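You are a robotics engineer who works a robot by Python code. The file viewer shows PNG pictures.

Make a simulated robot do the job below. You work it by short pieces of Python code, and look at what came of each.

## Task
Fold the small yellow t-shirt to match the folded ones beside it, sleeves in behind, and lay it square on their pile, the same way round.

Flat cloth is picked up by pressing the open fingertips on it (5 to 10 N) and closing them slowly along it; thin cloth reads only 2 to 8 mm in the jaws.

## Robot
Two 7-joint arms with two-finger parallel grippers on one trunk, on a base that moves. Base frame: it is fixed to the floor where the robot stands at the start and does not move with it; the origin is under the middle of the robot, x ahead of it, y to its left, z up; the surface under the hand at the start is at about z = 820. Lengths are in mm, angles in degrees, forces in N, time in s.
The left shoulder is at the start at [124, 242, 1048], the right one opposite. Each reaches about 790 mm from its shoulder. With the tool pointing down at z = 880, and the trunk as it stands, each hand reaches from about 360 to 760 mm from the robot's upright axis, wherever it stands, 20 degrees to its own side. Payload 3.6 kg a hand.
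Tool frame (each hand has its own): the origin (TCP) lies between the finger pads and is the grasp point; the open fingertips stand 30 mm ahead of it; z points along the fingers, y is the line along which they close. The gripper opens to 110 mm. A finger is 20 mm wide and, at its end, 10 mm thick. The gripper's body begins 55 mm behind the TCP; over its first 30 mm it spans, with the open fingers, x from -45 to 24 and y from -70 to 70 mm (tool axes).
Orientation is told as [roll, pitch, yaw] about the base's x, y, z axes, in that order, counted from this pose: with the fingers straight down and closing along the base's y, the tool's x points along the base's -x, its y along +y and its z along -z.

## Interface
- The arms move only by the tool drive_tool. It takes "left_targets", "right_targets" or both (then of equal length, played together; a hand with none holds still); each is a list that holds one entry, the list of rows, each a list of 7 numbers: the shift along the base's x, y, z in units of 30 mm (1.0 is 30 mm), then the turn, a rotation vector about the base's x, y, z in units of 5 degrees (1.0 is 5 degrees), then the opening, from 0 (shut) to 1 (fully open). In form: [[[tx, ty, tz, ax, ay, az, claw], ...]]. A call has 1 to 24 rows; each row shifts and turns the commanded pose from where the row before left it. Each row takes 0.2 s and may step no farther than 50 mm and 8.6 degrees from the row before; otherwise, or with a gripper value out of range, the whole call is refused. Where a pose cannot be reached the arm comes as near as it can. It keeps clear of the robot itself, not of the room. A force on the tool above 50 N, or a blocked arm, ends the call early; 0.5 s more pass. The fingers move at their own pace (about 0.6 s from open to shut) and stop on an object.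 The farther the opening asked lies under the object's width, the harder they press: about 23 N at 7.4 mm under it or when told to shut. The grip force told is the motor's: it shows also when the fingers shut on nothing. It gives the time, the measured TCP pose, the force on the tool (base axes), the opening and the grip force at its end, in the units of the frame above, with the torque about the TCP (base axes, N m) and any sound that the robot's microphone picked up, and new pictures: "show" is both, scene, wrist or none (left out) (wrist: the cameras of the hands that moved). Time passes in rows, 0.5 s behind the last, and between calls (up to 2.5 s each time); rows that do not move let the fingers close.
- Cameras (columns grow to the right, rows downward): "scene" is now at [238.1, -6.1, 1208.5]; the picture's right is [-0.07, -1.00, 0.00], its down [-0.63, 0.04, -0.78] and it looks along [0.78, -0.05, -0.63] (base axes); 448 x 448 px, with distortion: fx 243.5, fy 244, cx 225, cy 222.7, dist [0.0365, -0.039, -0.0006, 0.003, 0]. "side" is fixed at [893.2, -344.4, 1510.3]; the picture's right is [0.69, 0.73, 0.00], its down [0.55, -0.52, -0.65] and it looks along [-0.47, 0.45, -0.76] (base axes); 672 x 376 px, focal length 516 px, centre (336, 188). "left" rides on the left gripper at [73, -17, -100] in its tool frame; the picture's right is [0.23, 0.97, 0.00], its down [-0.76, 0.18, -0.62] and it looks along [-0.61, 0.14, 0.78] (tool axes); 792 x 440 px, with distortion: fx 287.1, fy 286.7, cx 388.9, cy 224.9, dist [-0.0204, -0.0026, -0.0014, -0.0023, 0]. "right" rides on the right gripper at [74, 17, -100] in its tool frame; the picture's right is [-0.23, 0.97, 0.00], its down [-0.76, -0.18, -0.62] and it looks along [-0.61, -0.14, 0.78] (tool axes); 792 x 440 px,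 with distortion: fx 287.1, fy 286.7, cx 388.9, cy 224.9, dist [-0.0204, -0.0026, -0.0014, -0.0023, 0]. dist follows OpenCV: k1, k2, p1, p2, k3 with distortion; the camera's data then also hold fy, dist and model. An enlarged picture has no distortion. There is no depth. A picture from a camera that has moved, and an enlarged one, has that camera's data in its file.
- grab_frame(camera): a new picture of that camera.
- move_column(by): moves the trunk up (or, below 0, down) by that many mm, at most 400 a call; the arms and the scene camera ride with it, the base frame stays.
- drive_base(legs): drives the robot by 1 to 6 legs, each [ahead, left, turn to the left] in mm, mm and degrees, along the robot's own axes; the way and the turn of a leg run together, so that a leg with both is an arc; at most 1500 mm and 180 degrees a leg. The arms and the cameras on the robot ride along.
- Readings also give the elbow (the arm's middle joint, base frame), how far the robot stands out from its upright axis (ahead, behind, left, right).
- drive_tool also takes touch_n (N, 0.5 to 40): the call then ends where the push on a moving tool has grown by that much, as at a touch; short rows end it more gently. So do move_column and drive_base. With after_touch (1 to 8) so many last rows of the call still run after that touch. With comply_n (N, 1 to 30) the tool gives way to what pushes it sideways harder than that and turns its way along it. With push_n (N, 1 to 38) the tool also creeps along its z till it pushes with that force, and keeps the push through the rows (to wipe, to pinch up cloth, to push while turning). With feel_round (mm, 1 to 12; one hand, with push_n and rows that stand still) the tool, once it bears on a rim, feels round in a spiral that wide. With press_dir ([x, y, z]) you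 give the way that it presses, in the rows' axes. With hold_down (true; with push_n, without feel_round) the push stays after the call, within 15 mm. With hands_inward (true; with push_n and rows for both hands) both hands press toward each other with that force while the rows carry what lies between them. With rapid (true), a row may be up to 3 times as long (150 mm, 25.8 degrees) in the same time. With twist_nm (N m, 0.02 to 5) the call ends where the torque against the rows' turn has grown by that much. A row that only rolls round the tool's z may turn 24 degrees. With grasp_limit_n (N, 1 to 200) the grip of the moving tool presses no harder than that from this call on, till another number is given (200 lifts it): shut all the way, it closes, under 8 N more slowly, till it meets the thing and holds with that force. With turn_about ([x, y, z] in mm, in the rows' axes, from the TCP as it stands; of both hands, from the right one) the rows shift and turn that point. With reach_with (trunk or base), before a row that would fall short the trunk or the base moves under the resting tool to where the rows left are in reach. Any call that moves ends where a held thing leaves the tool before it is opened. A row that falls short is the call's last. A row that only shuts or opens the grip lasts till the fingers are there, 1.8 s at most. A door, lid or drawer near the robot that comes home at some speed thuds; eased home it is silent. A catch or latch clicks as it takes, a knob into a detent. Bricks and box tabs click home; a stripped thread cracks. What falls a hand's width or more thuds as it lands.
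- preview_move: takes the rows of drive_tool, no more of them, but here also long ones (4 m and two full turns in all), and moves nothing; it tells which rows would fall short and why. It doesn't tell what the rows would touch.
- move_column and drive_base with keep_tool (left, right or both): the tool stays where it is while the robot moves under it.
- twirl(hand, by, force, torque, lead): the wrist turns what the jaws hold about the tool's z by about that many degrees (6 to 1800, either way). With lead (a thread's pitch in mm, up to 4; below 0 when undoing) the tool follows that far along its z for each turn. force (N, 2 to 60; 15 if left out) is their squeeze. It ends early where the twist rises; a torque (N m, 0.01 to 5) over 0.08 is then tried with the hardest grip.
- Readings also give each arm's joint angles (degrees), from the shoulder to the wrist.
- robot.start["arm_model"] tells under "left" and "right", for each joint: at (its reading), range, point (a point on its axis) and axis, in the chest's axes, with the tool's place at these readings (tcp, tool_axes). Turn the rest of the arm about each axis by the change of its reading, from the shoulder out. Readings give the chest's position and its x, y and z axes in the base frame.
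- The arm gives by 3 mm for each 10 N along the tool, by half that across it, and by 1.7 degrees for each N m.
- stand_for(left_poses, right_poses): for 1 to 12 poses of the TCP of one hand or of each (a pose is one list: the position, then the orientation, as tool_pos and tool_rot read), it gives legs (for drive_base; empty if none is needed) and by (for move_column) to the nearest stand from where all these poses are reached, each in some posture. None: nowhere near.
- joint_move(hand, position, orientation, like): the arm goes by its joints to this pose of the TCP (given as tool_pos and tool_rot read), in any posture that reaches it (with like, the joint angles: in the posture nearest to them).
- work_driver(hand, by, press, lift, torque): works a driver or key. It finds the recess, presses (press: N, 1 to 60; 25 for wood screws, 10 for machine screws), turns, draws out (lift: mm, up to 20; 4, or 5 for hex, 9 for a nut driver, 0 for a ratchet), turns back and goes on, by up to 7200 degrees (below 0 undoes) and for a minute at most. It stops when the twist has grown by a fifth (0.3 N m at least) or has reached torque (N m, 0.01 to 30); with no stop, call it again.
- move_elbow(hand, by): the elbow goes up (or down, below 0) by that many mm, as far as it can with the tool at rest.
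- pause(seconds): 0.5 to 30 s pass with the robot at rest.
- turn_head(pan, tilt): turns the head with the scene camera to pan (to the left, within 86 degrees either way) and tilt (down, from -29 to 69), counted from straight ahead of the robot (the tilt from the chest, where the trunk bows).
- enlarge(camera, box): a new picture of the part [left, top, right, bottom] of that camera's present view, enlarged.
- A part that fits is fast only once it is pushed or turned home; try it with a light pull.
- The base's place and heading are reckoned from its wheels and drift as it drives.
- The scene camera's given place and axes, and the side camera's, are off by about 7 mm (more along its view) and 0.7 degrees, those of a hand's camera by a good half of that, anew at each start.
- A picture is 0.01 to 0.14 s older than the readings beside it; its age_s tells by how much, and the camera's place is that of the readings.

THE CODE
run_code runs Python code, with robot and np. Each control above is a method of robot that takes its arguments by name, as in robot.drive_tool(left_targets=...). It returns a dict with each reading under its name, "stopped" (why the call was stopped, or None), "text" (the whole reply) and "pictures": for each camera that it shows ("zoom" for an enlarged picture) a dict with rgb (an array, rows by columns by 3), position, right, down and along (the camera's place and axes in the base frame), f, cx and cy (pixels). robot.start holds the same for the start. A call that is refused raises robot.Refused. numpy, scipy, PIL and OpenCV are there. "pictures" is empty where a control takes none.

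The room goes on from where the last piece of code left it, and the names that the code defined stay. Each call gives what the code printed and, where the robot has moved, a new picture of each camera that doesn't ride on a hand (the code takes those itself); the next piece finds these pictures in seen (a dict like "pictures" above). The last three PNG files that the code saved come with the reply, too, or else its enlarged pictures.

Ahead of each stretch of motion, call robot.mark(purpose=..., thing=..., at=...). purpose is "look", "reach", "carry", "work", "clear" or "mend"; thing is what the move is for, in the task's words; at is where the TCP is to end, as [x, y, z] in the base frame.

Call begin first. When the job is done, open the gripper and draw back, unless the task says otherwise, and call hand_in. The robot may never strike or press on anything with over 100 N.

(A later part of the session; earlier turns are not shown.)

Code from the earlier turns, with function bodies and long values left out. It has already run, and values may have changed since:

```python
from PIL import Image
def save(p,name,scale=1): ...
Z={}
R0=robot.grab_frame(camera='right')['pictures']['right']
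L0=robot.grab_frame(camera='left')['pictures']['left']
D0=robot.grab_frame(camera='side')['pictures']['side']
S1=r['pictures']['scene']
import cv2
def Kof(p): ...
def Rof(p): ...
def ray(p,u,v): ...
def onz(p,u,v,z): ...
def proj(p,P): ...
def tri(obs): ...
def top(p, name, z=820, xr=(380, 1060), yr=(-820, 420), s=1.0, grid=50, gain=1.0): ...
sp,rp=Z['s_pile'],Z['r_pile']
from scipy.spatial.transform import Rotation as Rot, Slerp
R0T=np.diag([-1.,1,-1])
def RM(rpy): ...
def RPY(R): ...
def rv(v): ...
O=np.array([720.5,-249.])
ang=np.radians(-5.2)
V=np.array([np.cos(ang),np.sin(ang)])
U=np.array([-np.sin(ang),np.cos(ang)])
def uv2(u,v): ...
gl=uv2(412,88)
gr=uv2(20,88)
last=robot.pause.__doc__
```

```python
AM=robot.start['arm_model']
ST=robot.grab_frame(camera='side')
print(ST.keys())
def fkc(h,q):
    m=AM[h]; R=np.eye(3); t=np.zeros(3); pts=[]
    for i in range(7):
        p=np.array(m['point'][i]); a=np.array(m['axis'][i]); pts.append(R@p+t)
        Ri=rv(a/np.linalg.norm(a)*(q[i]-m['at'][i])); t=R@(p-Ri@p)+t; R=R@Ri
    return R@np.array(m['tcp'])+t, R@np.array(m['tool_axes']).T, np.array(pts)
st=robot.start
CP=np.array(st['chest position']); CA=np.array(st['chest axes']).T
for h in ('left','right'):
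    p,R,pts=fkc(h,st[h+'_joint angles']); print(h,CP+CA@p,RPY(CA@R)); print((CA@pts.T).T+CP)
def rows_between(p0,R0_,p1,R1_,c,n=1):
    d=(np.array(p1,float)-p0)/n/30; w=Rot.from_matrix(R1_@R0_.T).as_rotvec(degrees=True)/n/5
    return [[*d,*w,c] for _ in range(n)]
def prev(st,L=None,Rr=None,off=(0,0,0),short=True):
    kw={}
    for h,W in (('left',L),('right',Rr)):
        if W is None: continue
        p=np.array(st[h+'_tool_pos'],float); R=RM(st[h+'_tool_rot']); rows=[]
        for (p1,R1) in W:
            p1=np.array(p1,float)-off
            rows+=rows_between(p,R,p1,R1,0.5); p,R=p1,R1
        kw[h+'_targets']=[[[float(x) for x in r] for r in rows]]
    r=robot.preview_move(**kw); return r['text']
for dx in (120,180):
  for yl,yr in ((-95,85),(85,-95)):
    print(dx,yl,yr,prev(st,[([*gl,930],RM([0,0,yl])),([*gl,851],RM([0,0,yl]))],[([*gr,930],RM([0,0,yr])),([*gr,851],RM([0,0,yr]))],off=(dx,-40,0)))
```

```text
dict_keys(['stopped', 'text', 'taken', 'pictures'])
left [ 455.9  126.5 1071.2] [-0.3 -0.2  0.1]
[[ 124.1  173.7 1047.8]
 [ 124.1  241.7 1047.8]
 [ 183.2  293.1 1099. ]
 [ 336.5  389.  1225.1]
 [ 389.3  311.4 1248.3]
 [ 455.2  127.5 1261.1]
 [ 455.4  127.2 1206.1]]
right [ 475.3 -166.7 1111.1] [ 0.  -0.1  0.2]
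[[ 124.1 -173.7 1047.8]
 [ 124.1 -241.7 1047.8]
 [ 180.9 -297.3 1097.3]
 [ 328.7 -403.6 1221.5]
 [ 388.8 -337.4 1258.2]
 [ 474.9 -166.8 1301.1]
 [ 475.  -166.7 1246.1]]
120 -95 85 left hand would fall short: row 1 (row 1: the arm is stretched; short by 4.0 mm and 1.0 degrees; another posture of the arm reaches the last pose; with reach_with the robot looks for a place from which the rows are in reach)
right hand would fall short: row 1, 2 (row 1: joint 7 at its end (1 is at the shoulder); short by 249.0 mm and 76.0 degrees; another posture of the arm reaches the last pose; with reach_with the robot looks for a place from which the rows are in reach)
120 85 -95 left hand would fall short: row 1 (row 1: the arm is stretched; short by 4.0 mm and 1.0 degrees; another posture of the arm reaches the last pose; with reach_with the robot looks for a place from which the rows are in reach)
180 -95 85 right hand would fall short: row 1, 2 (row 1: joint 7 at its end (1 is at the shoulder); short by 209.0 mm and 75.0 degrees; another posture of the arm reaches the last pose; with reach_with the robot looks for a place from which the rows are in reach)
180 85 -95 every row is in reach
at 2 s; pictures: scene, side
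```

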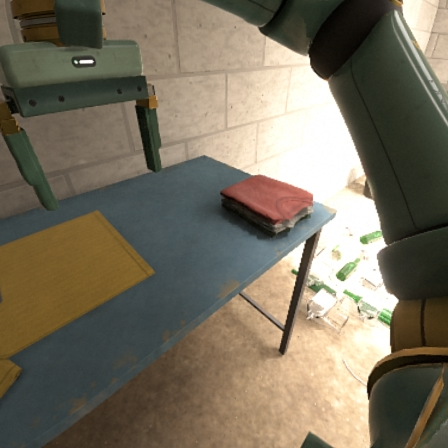

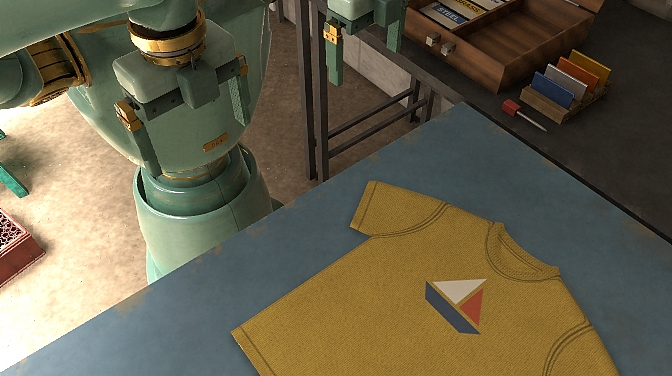

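```python
def prevb(st,L,Rr,base):
    # preview as if the base stood at base=(x,y,heading)
    bx,by,bh=base; cx_,cy_,ch=st['robot x, y, heading']; Rb=rv([0,0,ch-bh])
    f=lambda W: None if W is None else [(Rb@(np.array(p,float)-[bx,by,0])+[cx_,cy_,0],Rb@R) for p,R in W]
    return prev(st,f(L),f(Rr)).replace('; with reach_with the robot looks for a place from which the rows are in reach','').replace(' (1 is at the shoulder)','')
V3=np.r_[V,0]; U3=np.r_[U,0]; Z3=np.array([0,0,1.])
def pose(tip,yaw,tilt=0,axis=None):
    # tilt>0: fingers lean toward +V
    ax=-U3 if axis is None else np.array(axis,float)
    R=rv(ax*tilt)@RM([0,0,yaw]); return (np.array(tip,float)-30*R[:,2],R)
print(pose([0,0,0],85,45)[1][:,2])
def seq1(u,yaw,vend):
    return [pose([*uv2(u,88),880],yaw),pose([*uv2(u,88),822],yaw),pose([*uv2(u,95),990],yaw,20),pose([*uv2(u,vend+375),1155],yaw,45),pose([*uv2(u,vend+190),995],yaw,45),pose([*uv2(u,vend+90),910],yaw,45),pose([*uv2(u,vend),840],yaw,45)]
for base in [(170,-55,-5),(140,-55,-5)]:
  for yl in (85,-95):
    for vend in (-170,-130):
        print(base,yl,vend,prevb(st,seq1(412,yl,vend),seq1(20,-95,vend),base))
```

```text
[ 0.7 -0.1 -0.7]
(170, -55, -5) 85 -170 left hand would fall short: row 5, 6, 7 (row 5: joint 1, 7 at its end; short by 44.0 mm and 0.0 degrees; the last pose is in reach with the trunk moved by 150.0 mm)
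right hand would fall short: row 6, 7 (row 6: joint 4 at its end; short by 9.0 mm and 0.0 degrees; the last pose is in reach with the trunk moved by 100.0 mm)
(170, -55, -5) 85 -130 left hand would fall short: row 5, 6, 7 (row 5: joint 1, 3, 7 at its end; short by 18.0 mm and 0.0 degrees; the last pose is in reach with the trunk moved by 100.0 mm)
right hand would fall short: row 7 (row 7: joint 4, 5 at its end; short by 74.0 mm and 0.0 degrees; the last pose is in reach with the trunk moved by 100.0 mm)
(170, -55, -5) -95 -170 left hand would fall short: row 6, 7 (row 6: joint 4 at its end; short by 44.0 mm and 0.0 degrees; the last pose is in reach with the trunk moved by 150.0 mm)
right hand would fall short: row 6, 7 (row 6: joint 4 at its end; short by 9.0 mm and 0.0 degrees; the last pose is in reach with the trunk moved by 100.0 mm)
(170, -55, -5) -95 -130 left hand would fall short: row 7 (row 7: joint 4 at its end; short by 110.0 mm and 0.0 degrees; the last pose is in reach with the trunk moved by 100.0 mm)
right hand would fall short: row 7 (row 7: joint 4, 5 at its end; short by 74.0 mm and 0.0 degrees; the last pose is in reach with the trunk moved by 100.0 mm)
(140, -55, -5) 85 -170 left hand would fall short: row 5, 6, 7 (row 5: joint 1, 3, 7 at its end; short by 21.0 mm and 0.0 degrees; the last pose is in reach with the trunk moved by 150.0 mm)
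right hand would fall short: row 7 (row 7: joint 4 at its end; short by 85.0 mm and 0.0 degrees; the last pose is in reach with the trunk moved by 100.0 mm)
(140, -55, -5) 85 -130 left hand would fall short: row 4, 7 (row 4: the arm is stretched; short by 27.0 mm and 3.0 degrees; the last pose is in reach with the trunk moved by 100.0 mm)
right hand would fall short: row 4, 7 (row 4: the arm is stretched; short by 49.0 mm and 6.0 degrees; the last pose is in reach with the trunk moved by 50.0 mm)
(140, -55, -5) -95 -170 left hand would fall short: row 6, 7 (row 6: joint 4 at its end; short by 9.0 mm and 0.0 degrees; the last pose is in reach with the trunk moved by 150.0 mm)
right hand would fall short: row 7 (row 7: joint 4 at its end; short by 85.0 mm and 0.0 degrees; the last pose is in reach with the trunk moved by 100.0 mm)
(140, -55, -5) -95 -130 left hand would fall short: row 4, 7 (row 4: the arm is stretched; short by 27.0 mm and 3.0 degrees; the last pose is in reach with the trunk moved by 100.0 mm)
right hand would fall short: row 4, 7 (row 4: the arm is stretched; short by 49.0 mm and 6.0 degrees; the last pose is in reach with the trunk moved by 50.0 mm)
at 2 s; pictures: scene, side
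```

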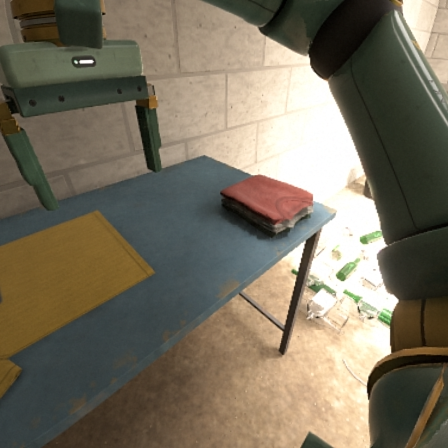

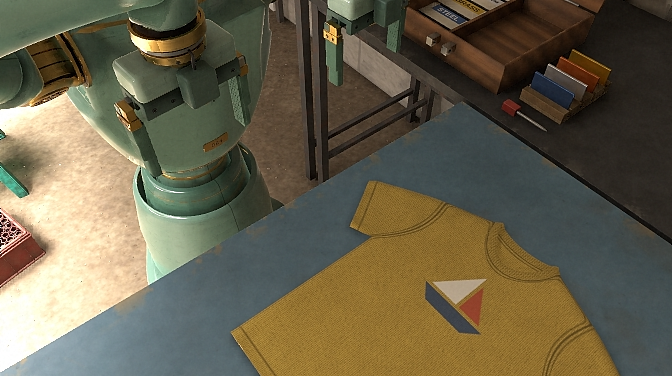

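```python
def seq3(v,yaw,first):
    return first+[pose([*uv2(15,v),900],yaw),pose([*uv2(15,v),822],yaw),pose([*uv2(60,v),1040],yaw),pose([*uv2(260,v),850],yaw,30,-V3)]
print(pose([0,0,0],0,30,-V3)[1][:,2])
for base in [(100,-60,-5),(150,-60,-5),(150,-200,20),(180,-300,35)]:
  for half in (55,70):
    vc=-70
    L=seq3(vc-half,-5,[pose([*uv2(300,vc-half),950],-5)]); Rr=seq3(vc+half,-185,[pose([*uv2(-60,vc+half),950],-95)])
    print(base,half,'L near:',prevb(st,L,Rr,base))
for base in [(100,-60,-5),(150,-60,-5),(150,60,-25)]:
  for half in (55,70):
    L=seq3(vc+half,-185,[pose([*uv2(300,vc+half),950],-95)]); Rr=seq3(vc-half,-5,[pose([*uv2(-60,vc-half),950],-5)])
    print(base,half,'L far:',prevb(st,L,Rr,base))
```

```text
[-0.  -0.5 -0.9]
(100, -60, -5) 55 L near: right hand would fall short: row 5 (row 5: the arm would meet the other arm; short by 162.0 mm and 17.0 degrees; no clear posture reaches the last pose from here; it does with the base 0.0 mm ahead and 200.0 to the left and the trunk moved by -150.0)
(100, -60, -5) 70 L near: right hand would fall short: row 5 (row 5: joint 2 at its end; short by 166.0 mm and 17.0 degrees; no clear posture reaches the last pose from here; it does with the base 0.0 mm ahead and 200.0 to the left and the trunk moved by -150.0)
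(150, -60, -5) 55 L near: right hand would fall short: row 5 (row 5: joint 2 at its end; short by 85.0 mm and 9.0 degrees; no clear posture reaches the last pose from here; it does with the base 0.0 mm ahead and 200.0 to the left)
(150, -60, -5) 70 L near: right hand would fall short: row 5 (row 5: joint 2 at its end; short by 97.0 mm and 10.0 degrees; no clear posture reaches the last pose from here; it does with the base 0.0 mm ahead and 200.0 to the left)
(150, -200, 20) 55 L near: right hand would fall short: row 5 (row 5: joint 2 at its end; short by 39.0 mm and 4.0 degrees; no clear posture reaches the last pose from here; it does with the base 100.0 mm ahead and 0.0 to the left; it does with the tool turned by [27.0, -13.0, 0.0] degrees about the base axes)
(150, -200, 20) 70 L near: right hand would fall short: row 5 (row 5: joint 2 at its end; short by 49.0 mm and 5.0 degrees; no clear posture reaches the last pose from here; it does with the base 71.0 mm ahead and 71.0 to the left; it does with the tool turned by [12.0, -26.0, 11.0] degrees about the base axes)
(180, -300, 35) 55 L near: right hand would fall short: row 5 (row 5: the arm is stretched; short by 30.0 mm and 3.0 degrees; the last pose is in reach with the trunk moved by -100.0 mm)
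(180, -300, 35) 70 L near: right hand would fall short: row 5 (row 5: the arm is stretched; short by 38.0 mm and 4.0 degrees; the last pose is in reach with the trunk moved by -100.0 mm)
(100, -60, -5) 55 L far: left hand would fall short: row 2, 3, 4 (row 2: joint 2 at its end; short by 24.0 mm and 7.0 degrees; another posture of the arm reaches the last pose)
right hand would fall short: row 4, 5 (row 4: the arm would meet the other arm; short by 124.0 mm and 0.0 degrees; no clear posture reaches the last pose from here; it does with the base 71.0 mm ahead and 71.0 to the left and the trunk moved by -150.0)
(100, -60, -5) 70 L far: left hand would fall short: row 2, 3, 4 (row 2: joint 2 at its end; short by 47.0 mm and 15.0 degrees; another posture of the arm reaches the last pose)
right hand would fall short: row 4, 5 (row 4: the arm would meet the other arm; short by 75.0 mm and 0.0 degrees; no clear posture reaches the last pose from here; it does with the base 71.0 mm ahead and 71.0 to the left and the trunk moved by -150.0)
(150, -60, -5) 55 L far: right hand would fall short: row 5 (row 5: joint 2 at its end; short by 42.0 mm and 4.0 degrees; no clear posture reaches the last pose from here; it does with the base 71.0 mm ahead and 71.0 to the left; it does with the tool turned by [21.0, -18.0, 11.0] degrees about the base axes)
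(150, -60, -5) 70 L far: right hand would fall short: row 5 (row 5: joint 2 at its end; short by 36.0 mm and 4.0 degrees; no clear posture reaches the last pose from here; it does with the base 71.0 mm ahead and 71.0 to the left; it does with the tool turned by [21.0, -18.0, 11.0] degrees about the base axes)
(150, 60, -25) 55 L far: right hand would fall short: row 5 (row 5: joint 2 at its end; short by 71.0 mm and 7.0 degrees; no clear posture reaches the last pose from here; it does with the base 0.0 mm ahead and 100.0 to the left and the trunk moved by -150.0; it does with the tool turned by [26.0, -10.0, 11.0] degrees about the base axes)
(150, 60, -25) 70 L far: right hand would fall short: row 5 (row 5: joint 2 at its end; short by 68.0 mm and 7.0 degrees; no clear posture reaches the last pose from here; it does with the base 0.0 mm ahead and 100.0 to the left; it does with the tool turned by [26.0, -10.0, 11.0] degrees about the base axes)
at 2 s; pictures: scene, side
```

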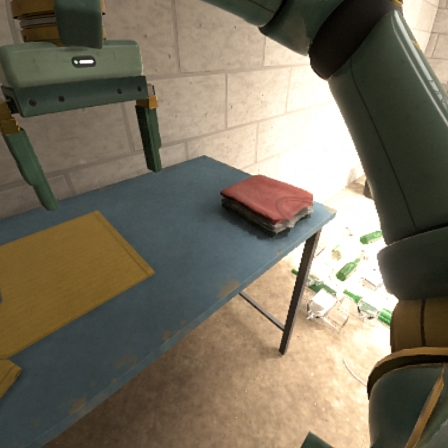

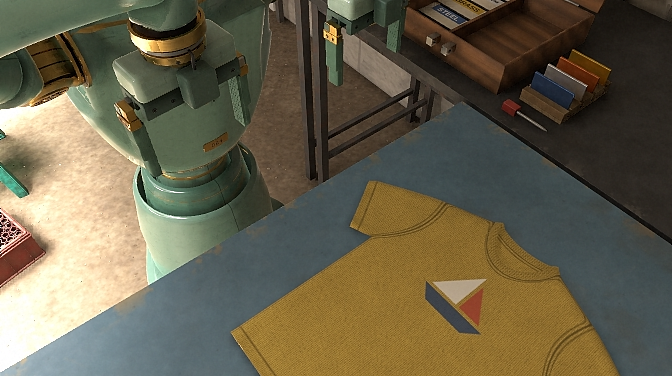

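```python
im=cv2.resize(D0['rgb'],None,fx=2,fy=2,interpolation=cv2.INTER_CUBIC)
th=np.linspace(0,2*np.pi,80)
for z,r_,cx_,col in [(500,130,0,(255,0,0)),(650,130,0,(0,255,0)),(820,130,0,(0,0,255)),(820,200,0,(0,255,255)),(950,200,0,(255,0,255))]:
    uv=proj(D0,np.c_[cx_+r_*np.cos(th),r_*np.sin(th),np.full(80,z)])*2
    cv2.polylines(im,[uv.astype(np.int32)],True,col,1)
uv=proj(D0,[[x,0,z] for x in (100,150,200) for z in (700,800,900,1000)])*2
for (x,z),q in zip([(x,z) for x in (100,150,200) for z in (700,800,900,1000)],uv):
    cv2.circle(im,tuple(q.astype(int)),3,(255,255,0),-1); cv2.putText(im,f'{x},{z}',tuple(q.astype(int)+4),0,.4,(255,255,0),1)
Image.fromarray(im).save('a.png')
def seq1(u,yaw):
    return [pose([*uv2(u,88),880],yaw),pose([*uv2(u,88),822],yaw),pose([*uv2(u,100),990],yaw,15),pose([*uv2(u,170),1160],yaw,35),pose([*uv2(u,-60),960],yaw,35)]
for base in [(190,-55,-5),(170,-55,-5)]:
  for yl in (85,-95):
        print(base,yl,prevb(st,seq1(412,yl),seq1(20,-95),base))
for base in [(60,-45,-5),(30,-45,-5)]:
  for yl in (85,-95):
    f=lambda u,yaw:[pose([*uv2(u,-100),960],yaw,0),pose([*uv2(u,-190),835],yaw,40)]
    print(base,yl,prevb(st,f(412,yl),f(20,-95),base))
```

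```text
(190, -55, -5) 85 left hand would fall short: row 5 (row 5: joint 1, 7 at its end; short by 93.0 mm and 0.0 degrees; another posture of the arm reaches the last pose)
(190, -55, -5) -95 every row is in reach
(170, -55, -5) 85 left hand would fall short: row 5 (row 5: joint 1, 7 at its end; short by 67.0 mm and 1.0 degrees; another posture of the arm reaches the last pose)
(170, -55, -5) -95 every row is in reach
(60, -45, -5) 85 left hand would fall short: row 2 (row 2: joint 3, 7 at its end; short by 79.0 mm and 19.0 degrees; the last pose is in reach with the trunk moved by 50.0 mm)
(60, -45, -5) -95 left hand would fall short: row 2 (row 2: joint 4 at its end; short by 18.0 mm and 4.0 degrees; the last pose is in reach with the trunk moved by 50.0 mm)
(30, -45, -5) 85 left hand would fall short: row 2 (row 2: joint 3, 7 at its end; short by 68.0 mm and 16.0 degrees; another posture of the arm reaches the last pose)
(30, -45, -5) -95 every row is in reach
at 2 s; pictures: scene, side, a.png
```

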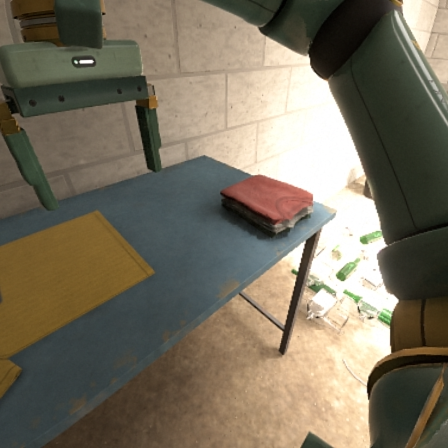

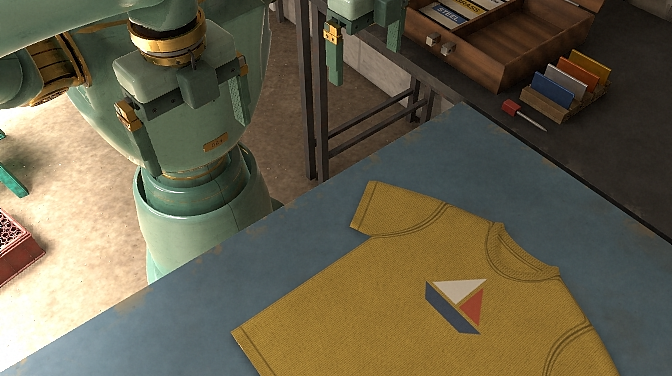

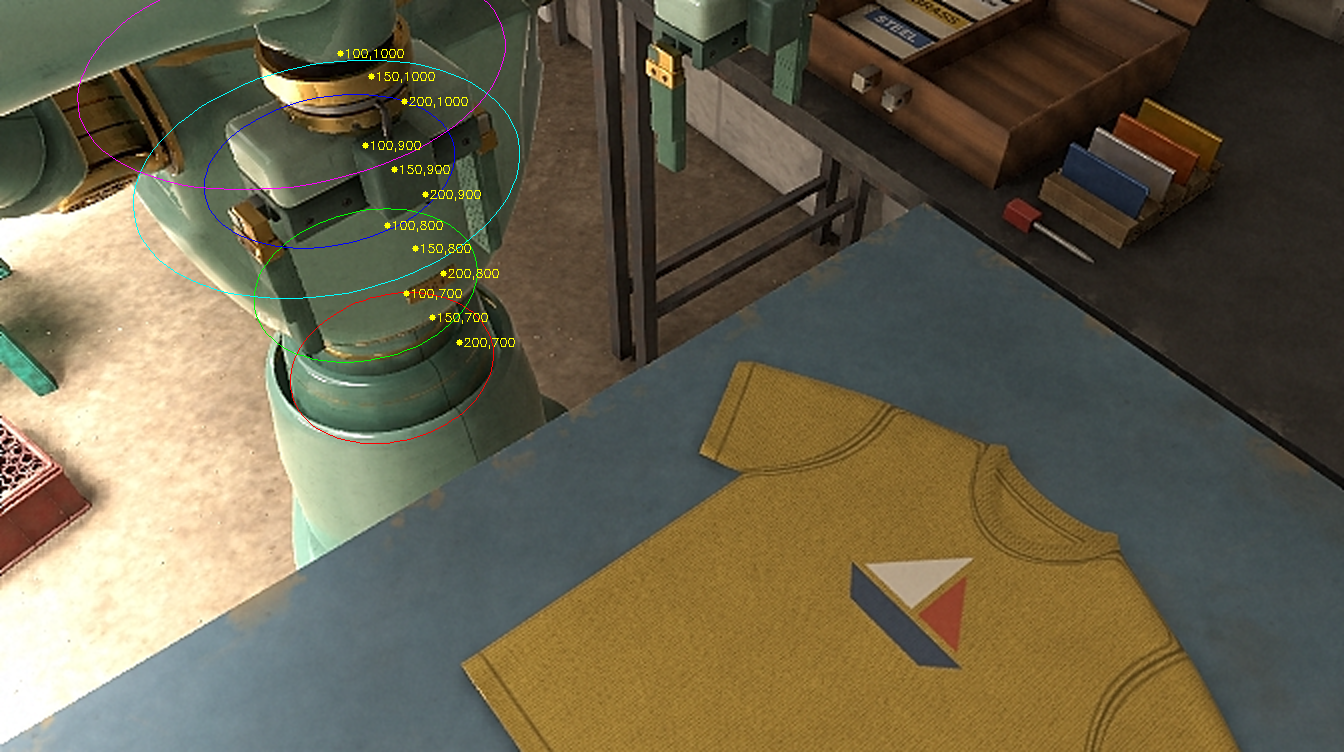

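```python
robot.mark(purpose='reach',thing='yellow t-shirt',at=[*map(float,gl),851.])
r=robot.turn_head(pan=0,tilt=45)
r=robot.drive_base(legs=[[182,10,-5.2]]); st=r
print(r['text'])
S2=r['pictures']['scene']; top(S2,'t0.png',z=823,gain=1.4,xr=(380,1100),yr=(-400,450),s=1.3)
```

```text
clock: 6.4
left_tool_pos: [648.7, 86.6, 1070.4]
left_tool_rot: [-0.3, -0.2, -5.1]
left_wrist_force: [0.0, 0.0, 0.1]
left_ft_torque: [0.0, 0.0, 0.0]
left_finger_gap: 109.9
left_grip_force: 0.1
left_joint angles: [147.9, 33.3, -100.2, 105.4, 163.7, -114.4, 108.2]
left_elbow: [552.9, 359.1, 1225.0]
right_tool_pos: [641.6, -207.0, 1110.9]
right_tool_rot: [0.0, -0.1, -5.0]
right_wrist_force: [0.2, 0.2, -0.2]
right_ft_torque: [-0.03, 0.03, -0.01]
right_finger_gap: 109.9
right_grip_force: 0.0
right_joint angles: [148.1, 36.4, -97.2, 97.6, -100.9, 128.6, -163.2]
right_elbow: [472.8, -430.0, 1221.0]
trunk travel left (down, up): [-166.0, 597.0]
robot x, y, heading: [185.1, 3.5, -5.4]
stands out: [530.0, 320.0, 450.0, 470.0]
chest position: [287.4, -7.6, 1053.0]
chest axes: [[0.9524, -0.0865, -0.2923], [0.0903, 0.9959, -0.0003], [0.2911, -0.0261, 0.9563]]
head pan, tilt: [0.1, 45.0]
at 6 s; pictures: scene, side, t0.png
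```

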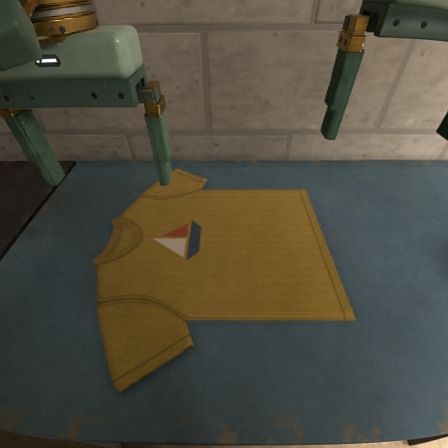

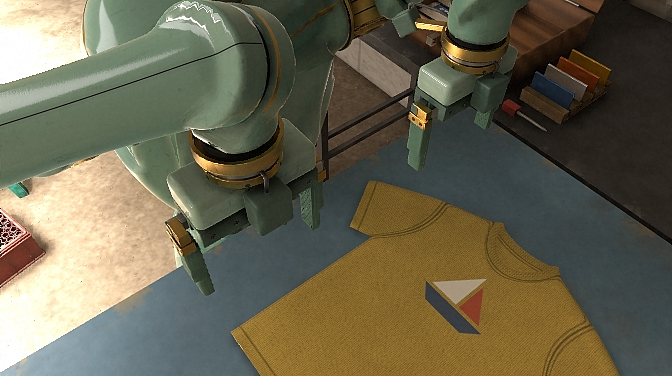

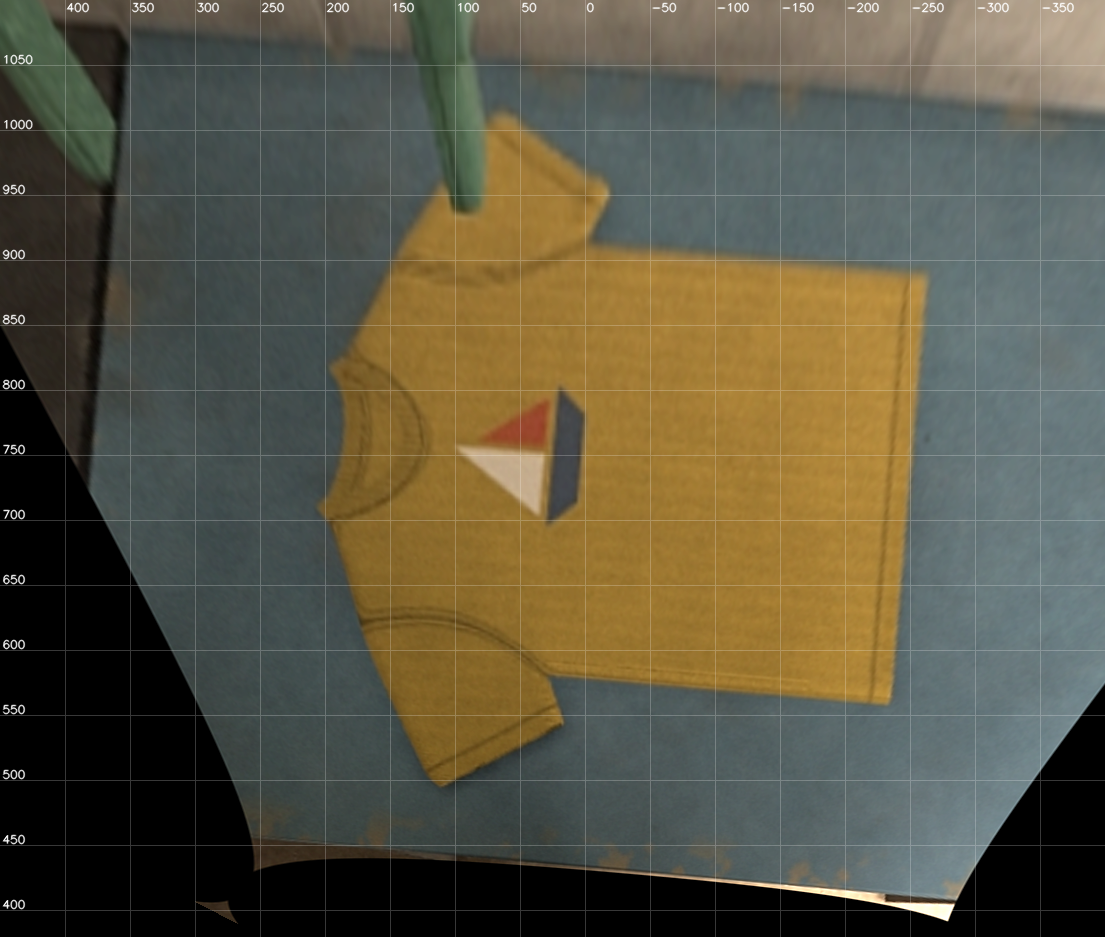

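```python
from scipy.interpolate import PchipInterpolator
CL={'left':1.0,'right':1.0}
def cur(h): return np.array(st[h+'_tool_pos'],float),RM(st[h+'_tool_rot'])
def plan(W,step=35,dang=7.5,n=None,ease=True,start=None):
    # W: {hand:[(p,R,claw),...]} equal length; smooth path through the waypoints
    hs=list(W); K=len(W[hs[0]])
    P={};Rs={};C={}
    for h in hs:
        p0,R0_=cur(h) if not(start and h in start) else start[h]
        P[h]=np.array([p0]+[np.array(w[0],float) for w in W[h]]); Rs[h]=Rot.from_matrix([R0_]+[w[1] for w in W[h]])
        C[h]=[CL[h]]
        for w in W[h]: C[h].append(w[2] if len(w)>2 and w[2] is not None else C[h][-1])
    seg=np.array([max(max(np.linalg.norm(P[h][i+1]-P[h][i])/step,np.degrees((Rs[h][i+1]*Rs[h][i].inv()).magnitude())/dang,0.3) for h in hs) for i in range(K)])
    T=np.r_[0,np.cumsum(seg)]
    N=n or int(np.ceil(T[-1]))+(2 if ease else 0)
    while True:
        w=np.ones(N)
        if ease and N>=5: w[0]=w[-1]=0.35; w[1]=w[-2]=0.8
        t=np.r_[0,np.cumsum(w)]/w.sum()*T[-1]; t[-1]=T[-1]
        out={};ok=True
        for h in hs:
            pp=PchipInterpolator(T,P[h])(t); rr=Slerp(T,Rs[h])(t); cc=np.interp(t,T,C[h])
            d=np.diff(pp,axis=0); a=(rr[1:]*rr[:-1].inv()).as_rotvec(degrees=True)
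            if np.linalg.norm(d,axis=1).max()>49 or np.linalg.norm(a,axis=1).max()>8.4: ok=False
            out[h]=np.c_[d/30,a/5,np.clip(cc[1:],0,1)].tolist()
        if ok: return out
        N+=1
def brief(r):
    s='t=%.1f stopped=%s\n'%(r['clock'],r['stopped'])
    for h in ('left','right'):
        s+='%s pos %s rot %s F %s gap %s grip %s q %s\n'%(h,r[h+'_tool_pos'],r[h+'_tool_rot'],r[h+'_wrist_force'],r[h+'_finger_gap'],r[h+'_grip_force'],r[h+'_joint angles'])
    known=('clock','left_','right_','trunk travel','robot x','stands out','chest','head pan')
    s+='base %s | '%(r['robot x, y, heading'],)+' | '.join(l for l in r['text'].split('\n') if not l.startswith(known))
    print(s)
def pv(rows):
    if len(next(iter(rows.values())))>24:
        rows={h:[ (np.r_[np.sum(np.array(v[i:i+2])[:,:6],0),v[i][6]]).tolist() for i in range(0,len(v),2)] for h,v in rows.items()}
    return robot.preview_move(**{h+'_targets':[v] for h,v in rows.items()})['text']
def run(rows,check=True,**kw):
    global st
    if check:
        t=pv(rows)
        if 'every row is in reach' not in t: print('NOT RUN:',t); return None
    N=len(next(iter(rows.values())))
    for i in range(0,N,24):
        st=robot.drive_tool(**{h+'_targets':[v[i:i+24]] for h,v in rows.items()},**kw)
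        for h,v in rows.items(): CL[h]=v[i:i+24][-1][6]
        if st['stopped']: break
    brief(st); return st
def cam(c): return robot.grab_frame(camera=c)['pictures'][c]
def zoom(c,box): return robot.enlarge(camera=c,box=[int(b) for b in box])['pictures']['zoom']
O=np.array([721.5,-248.])
YAW=-95.2
gl=uv2(405,88); gr=uv2(19,88)
robot.mark(purpose='reach',thing='yellow t-shirt',at=[*map(float,gl),851.])
g=52/110
rows=plan({'left':[(*pose([*(gl-25*V),905],YAW+12),g),(*pose([*gl,850],YAW),g)],'right':[(*pose([*(gr-25*V),910],YAW+12),g),(*pose([*gr,850],YAW),g)]})
print(len(rows['left']))
run(rows)
pl,pr=cam('left'),cam('right'); save(pl,'l.png'); save(pr,'r.png')
```

```text
15
t=10.5 stopped=None
left pos [846.1, 147.3, 880.7] rot [-0.1, -0.1, -95.0] F [-0.1, -0.1, 0.0] gap 52.8 grip 0.1 q [97.0, 27.2, -66.9, 69.9, 122.7, -130.9, -3.1]
right pos [810.5, -237.1, 880.6] rot [0.1, -0.1, -95.3] F [-0.1, 0.4, -0.4] gap 52.8 grip 0.0 q [113.9, 26.4, -98.0, 69.5, -116.2, 106.1, -81.0]
base [185.0, 3.5, -5.4] | left joints allow a turn about the tool's z of: [180.0, -210.0] | right joints allow a turn about the tool's z of: [270.0, -90.0]
at 11 s; pictures: scene, side, l.png, r.png
```

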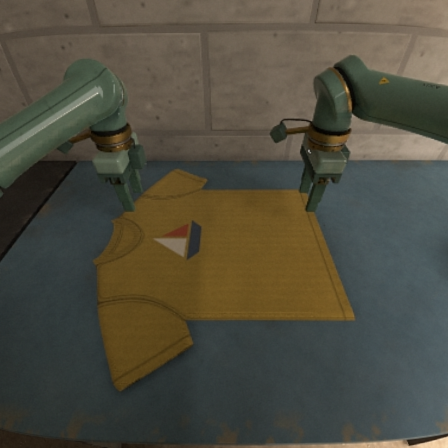

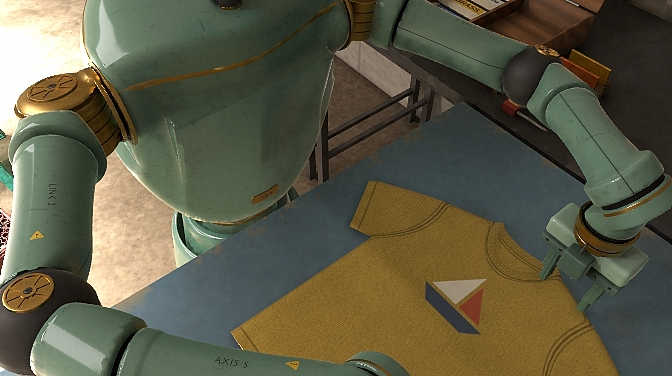

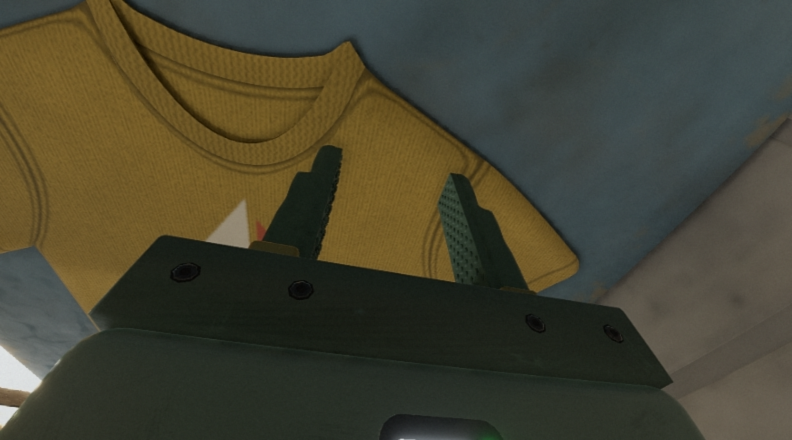

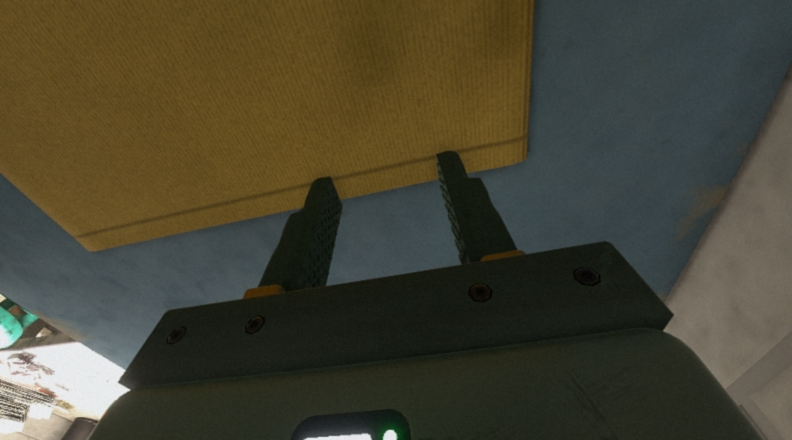

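```python
def touv(P): d=np.array(P)[:2]-O; return np.array([d@U,d@V])
for n,p,uv in [('neckf',pl,(351,41)),('shf',pl,(484,157)),('cufft',pl,(579,266)),('armpitn',pl,(34,246)),('hemf',pr,(526,161)),('hemn',pr,(92,251))]:
    print(n,touv(onz(p,*uv,823)))
def foot(h,p,z=823,name=None,pos=None):
    P,R=cur(h); g=st[h+'_finger_gap']/2; im=p['rgb'].copy()
    if pos is not None: P=np.array(pos,float)
    for s in (-1,1):
        c=[P+R@np.array([a,s*b,30]) for a,b in ((-10,g),(10,g),(10,g+10),(-10,g+10))]; c=np.array(c)
        cv2.polylines(im,[proj(p,c).round().astype(np.int32)],True,(255,0,0),1)
        c[:,2]=z; cv2.polylines(im,[proj(p,c).round().astype(np.int32)],True,(0,255,255),1)
    if name: Image.fromarray(im).save(name)
foot('left',pl,name='l.png'); foot('right',pr,name='r.png')
```

```text
neckf [459.   56.1]
shf [419.5 141.3]
cufft [350.7 256.7]
armpitn [ 270.9 -164.5]
hemf [ -0.8 167.5]
hemn [  -3.1 -155.3]
at 11 s; pictures: l.png, r.png
```

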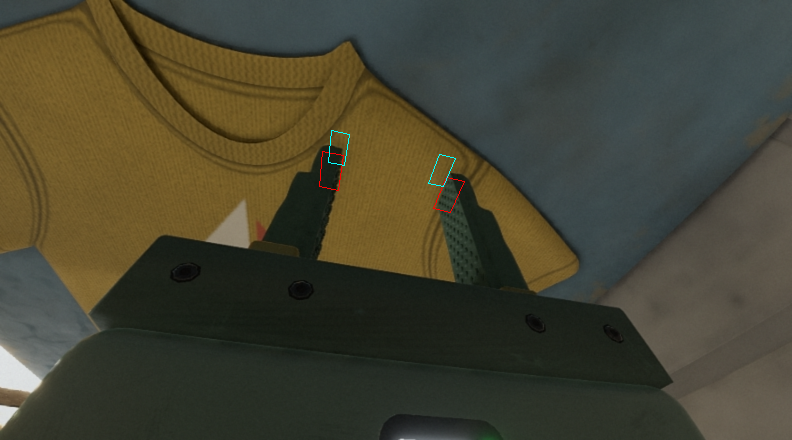

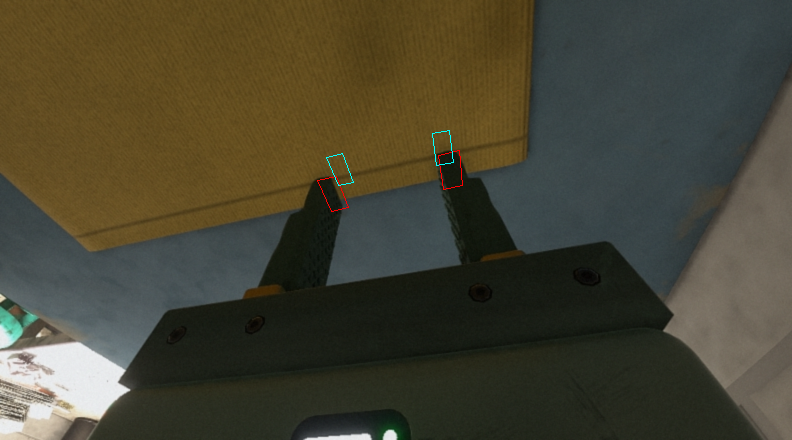

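```python
gl=uv2(411,88); gr=uv2(18,91)
robot.mark(purpose='reach',thing='yellow t-shirt',at=[*map(float,gl),851.])
run(plan({'left':[(*pose([*gl,828],YAW),g)],'right':[(*pose([*gr,828],YAW),g)]},step=10,ease=False))
still=lambda c,n:[[0,0,0,0,0,0,c] for _ in range(n)]
run({'left':still(g,4),'right':still(g,4)},check=False,push_n=7)
```

```text
t=11.6 stopped=None
left pos [845.2, 153.4, 858.7] rot [0.3, -0.1, -95.6] F [0.0, -0.3, 0.2] gap 52.8 grip 0.1 q [93.8, 28.2, -65.9, 71.3, 118.6, -128.2, -6.0]
right pos [813.8, -237.8, 857.9] rot [0.1, -0.1, -95.2] F [-0.1, 0.2, -0.2] gap 52.8 grip 0.1 q [111.4, 25.9, -98.1, 68.4, -116.6, 103.6, -80.4]
base [185.0, 3.5, -5.4] | left joints allow a turn about the tool's z of: [180.0, -190.0] | right joints allow a turn about the tool's z of: [270.0, -90.0]
t=12.8 stopped=None
left pos [845.3, 153.5, 850.8] rot [0.2, -0.1, -95.5] F [1.9, -0.3, 8.2] gap 51.5 grip 0.1 q [92.8, 27.9, -65.6, 70.6, 117.3, -127.3, -6.9]
right pos [813.6, -237.8, 849.4] rot [0.2, 0.0, -95.3] F [-0.7, 0.4, 5.3] gap 51.5 grip 0.1 q [110.3, 25.8, -98.1, 68.2, -116.7, 102.5, -79.9]
base [185.0, 3.5, -5.4] | left joints allow a turn about the tool's z of: [180.0, -190.0] | right joints allow a turn about the tool's z of: [270.0, -90.0]
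at 13 s; pictures: scene, side
```

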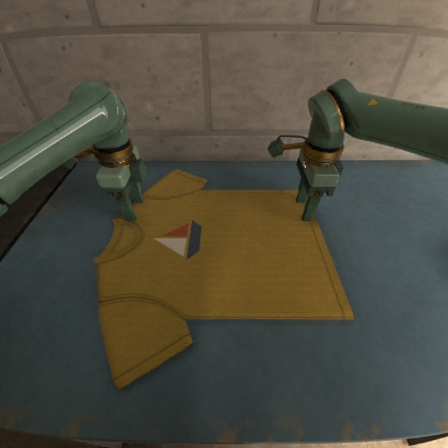

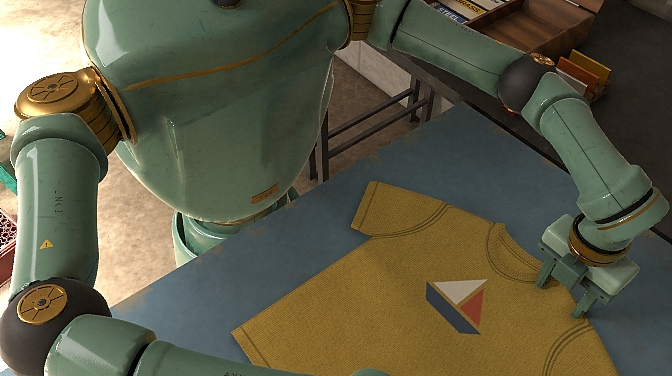

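```python
robot.mark(purpose='work',thing='yellow t-shirt',at=[*map(float,gl),851.])
def closing(g0,n=10): return [[0,0,0,0,0,0,float(max(0,g0*(1-(i+1)/n)))] for i in range(n)]+still(0,2)
run({'left':closing(g),'right':closing(g)},check=False,push_n=7)
pl,pr=cam('left'),cam('right'); save(pl,'l.png'); save(pr,'r.png')
save(zoom('scene',[80,130,370,400]),'z.png',2)
```

```text
t=22.0 stopped=None
left pos [844.7, 153.0, 850.9] rot [0.2, 0.2, -95.2] F [-1.1, 0.3, 7.1] gap 5.6 grip 5.5 q [93.0, 27.9, -66.0, 70.8, 117.4, -127.4, -6.3]
right pos [813.3, -237.6, 849.5] rot [0.3, 0.3, -95.2] F [-0.8, 1.1, 6.3] gap 6.6 grip 5.3 q [110.3, 26.1, -98.0, 68.5, -116.5, 102.1, -79.8]
base [185.0, 3.5, -5.4] | left joints allow a turn about the tool's z of: [180.0, -190.0] | right joints allow a turn about the tool's z of: [270.0, -90.0]
at 22 s; pictures: scene, side, l.png, r.png, z.png
```

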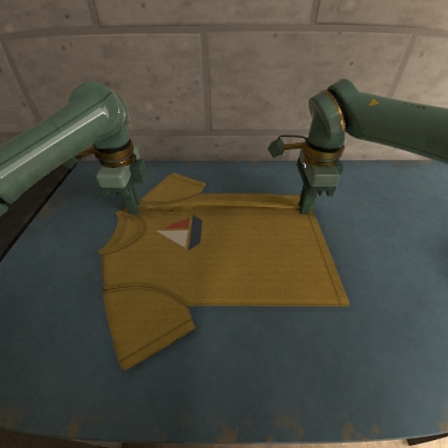

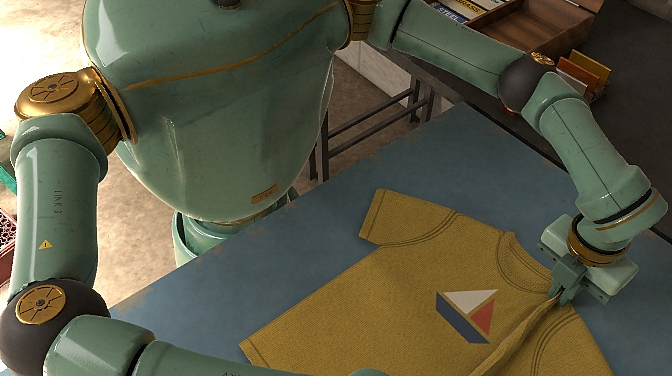

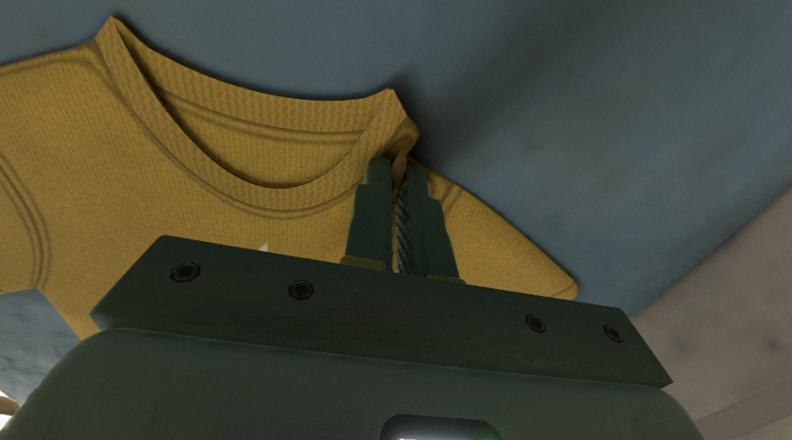

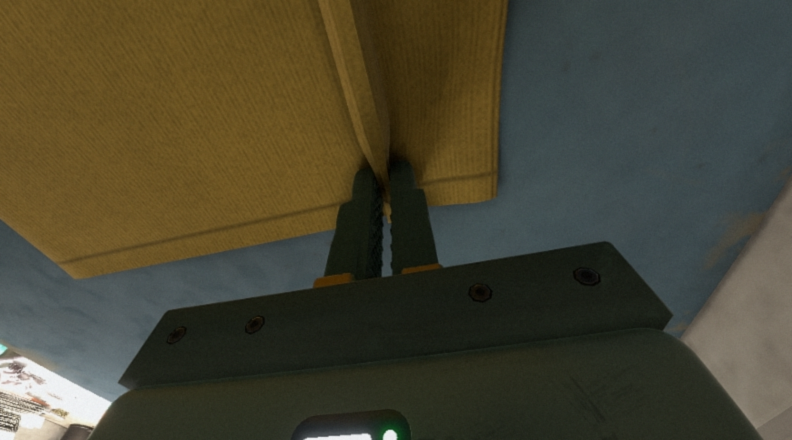

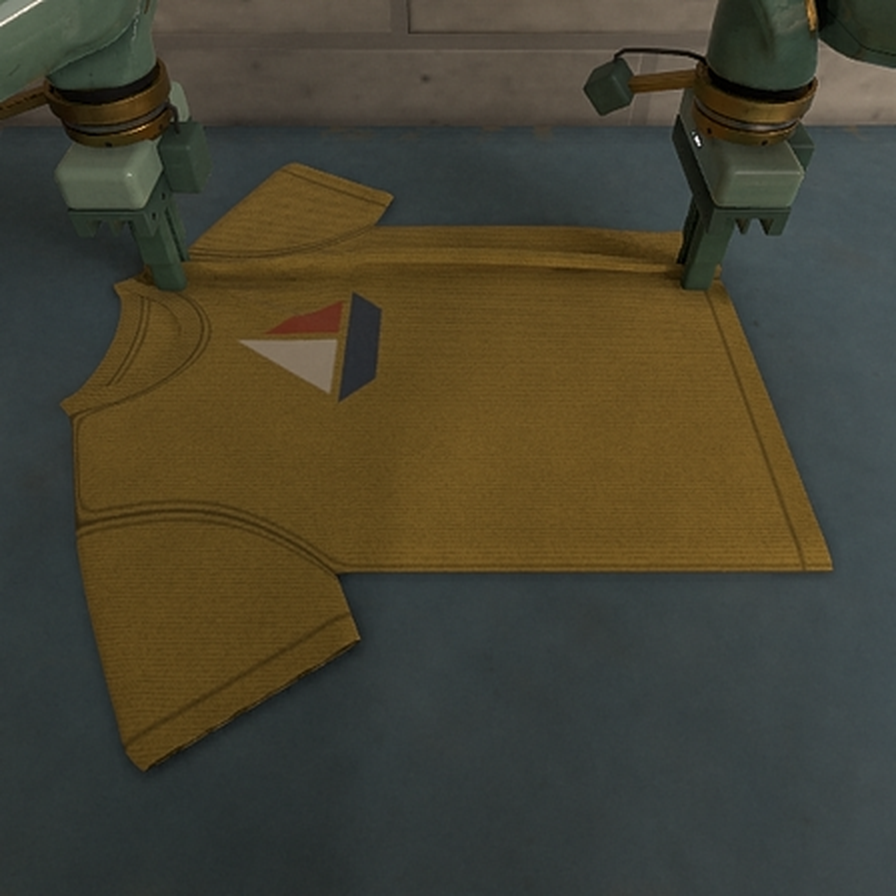

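```python
def both(v,z,tilt,c=None,du=0): 
    return (*pose([*uv2(411-du,v),z],YAW,tilt),c),(*pose([*uv2(18+du,v+3),z-1],YAW,tilt),c)
def W2(L): return {'left':[a for a,b in L],'right':[b for a,b in L]}
robot.mark(purpose='work',thing='yellow t-shirt',at=[*map(float,uv2(411,150)),1185.])
rows=plan(W2([both(88,835,0),both(92,930,8)]),step=22)
rows={h:still(0,2)+v for h,v in rows.items()}
run(rows)
pl,pr=cam('left'),cam('right'); save(pl,'l.png'); save(pr,'r.png')
```

```text
t=24.4 stopped=None
left pos [847.3, 153.9, 956.0] rot [7.8, -0.4, -95.7] F [-0.2, -0.3, -0.4] gap 5.0 grip 4.6 q [104.3, 30.8, -66.7, 76.3, 125.4, -132.2, -0.1]
right pos [814.6, -238.9, 954.1] rot [7.7, -0.1, -95.2] F [0.5, 0.6, -0.4] gap 5.3 grip 3.1 q [121.8, 28.7, -97.1, 74.4, -117.1, 107.0, -78.8]
base [185.0, 3.5, -5.4] | left joints allow a turn about the tool's z of: [190.0, -210.0] | right joints allow a turn about the tool's z of: [270.0, -90.0]
at 25 s; pictures: scene, side, l.png, r.png
```

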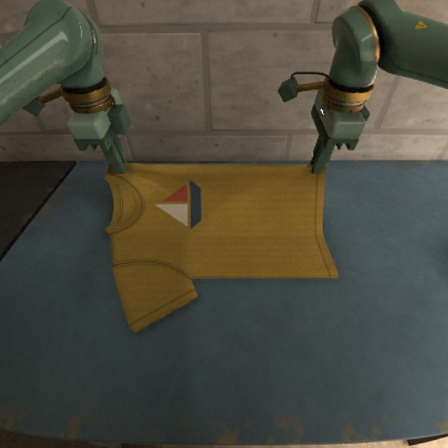

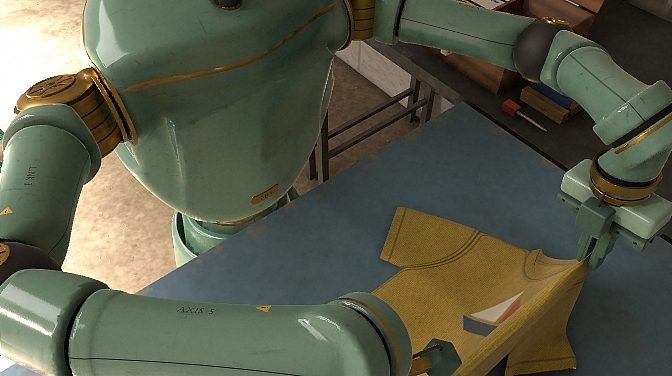

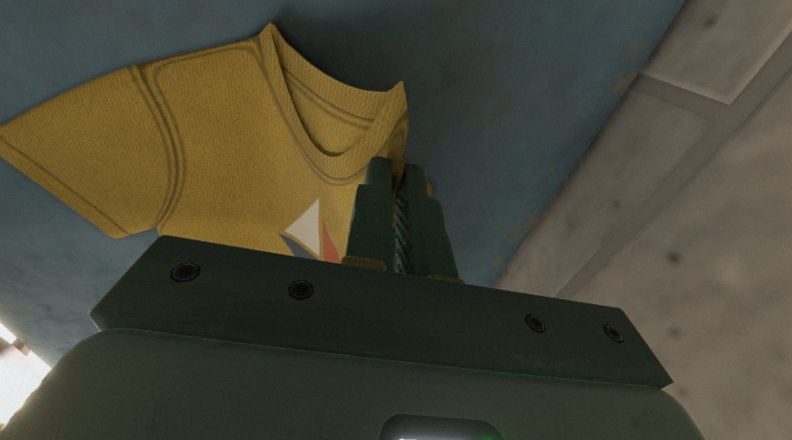

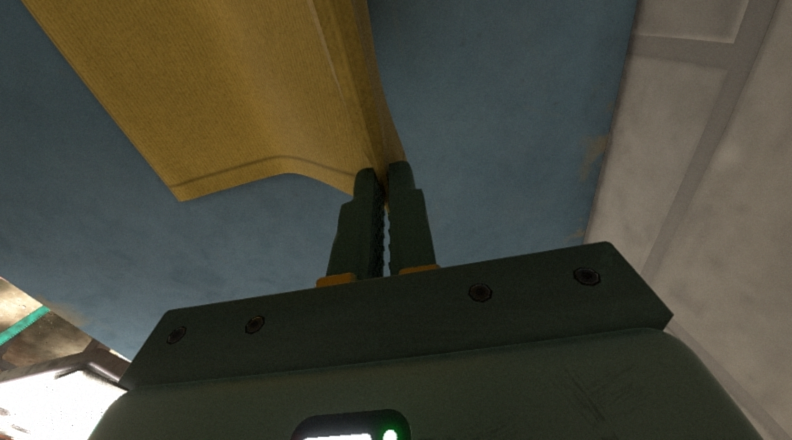

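```python
run(plan(W2([both(120,1050,22),both(165,1168,35)]),step=22))
pl,pr=cam('left'),cam('right'); save(pl,'l.png'); save(pr,'r.png')
save(zoom('scene',[60,0,390,330]),'z.png',2)
```

```text
t=28.1 stopped=None
left pos [906.3, 148.2, 1192.4] rot [35.1, 0.1, -94.6] F [0.0, 0.0, -0.5] gap 5.0 grip 4.4 q [124.9, 18.3, -55.4, 53.7, 104.5, -128.2, -16.8]
right pos [872.8, -243.5, 1191.9] rot [35.0, -0.1, -95.1] F [0.8, 0.8, -0.7] gap 3.6 grip 22.9 q [140.7, 18.7, -94.1, 51.7, -120.6, 103.6, -89.6]
base [185.0, 3.5, -5.4] | left joints allow a turn about the tool's z of: [150.0, -190.0] | right joints allow a turn about the tool's z of: [270.0, -80.0]
at 29 s; pictures: scene, side, l.png, r.png, z.png
```

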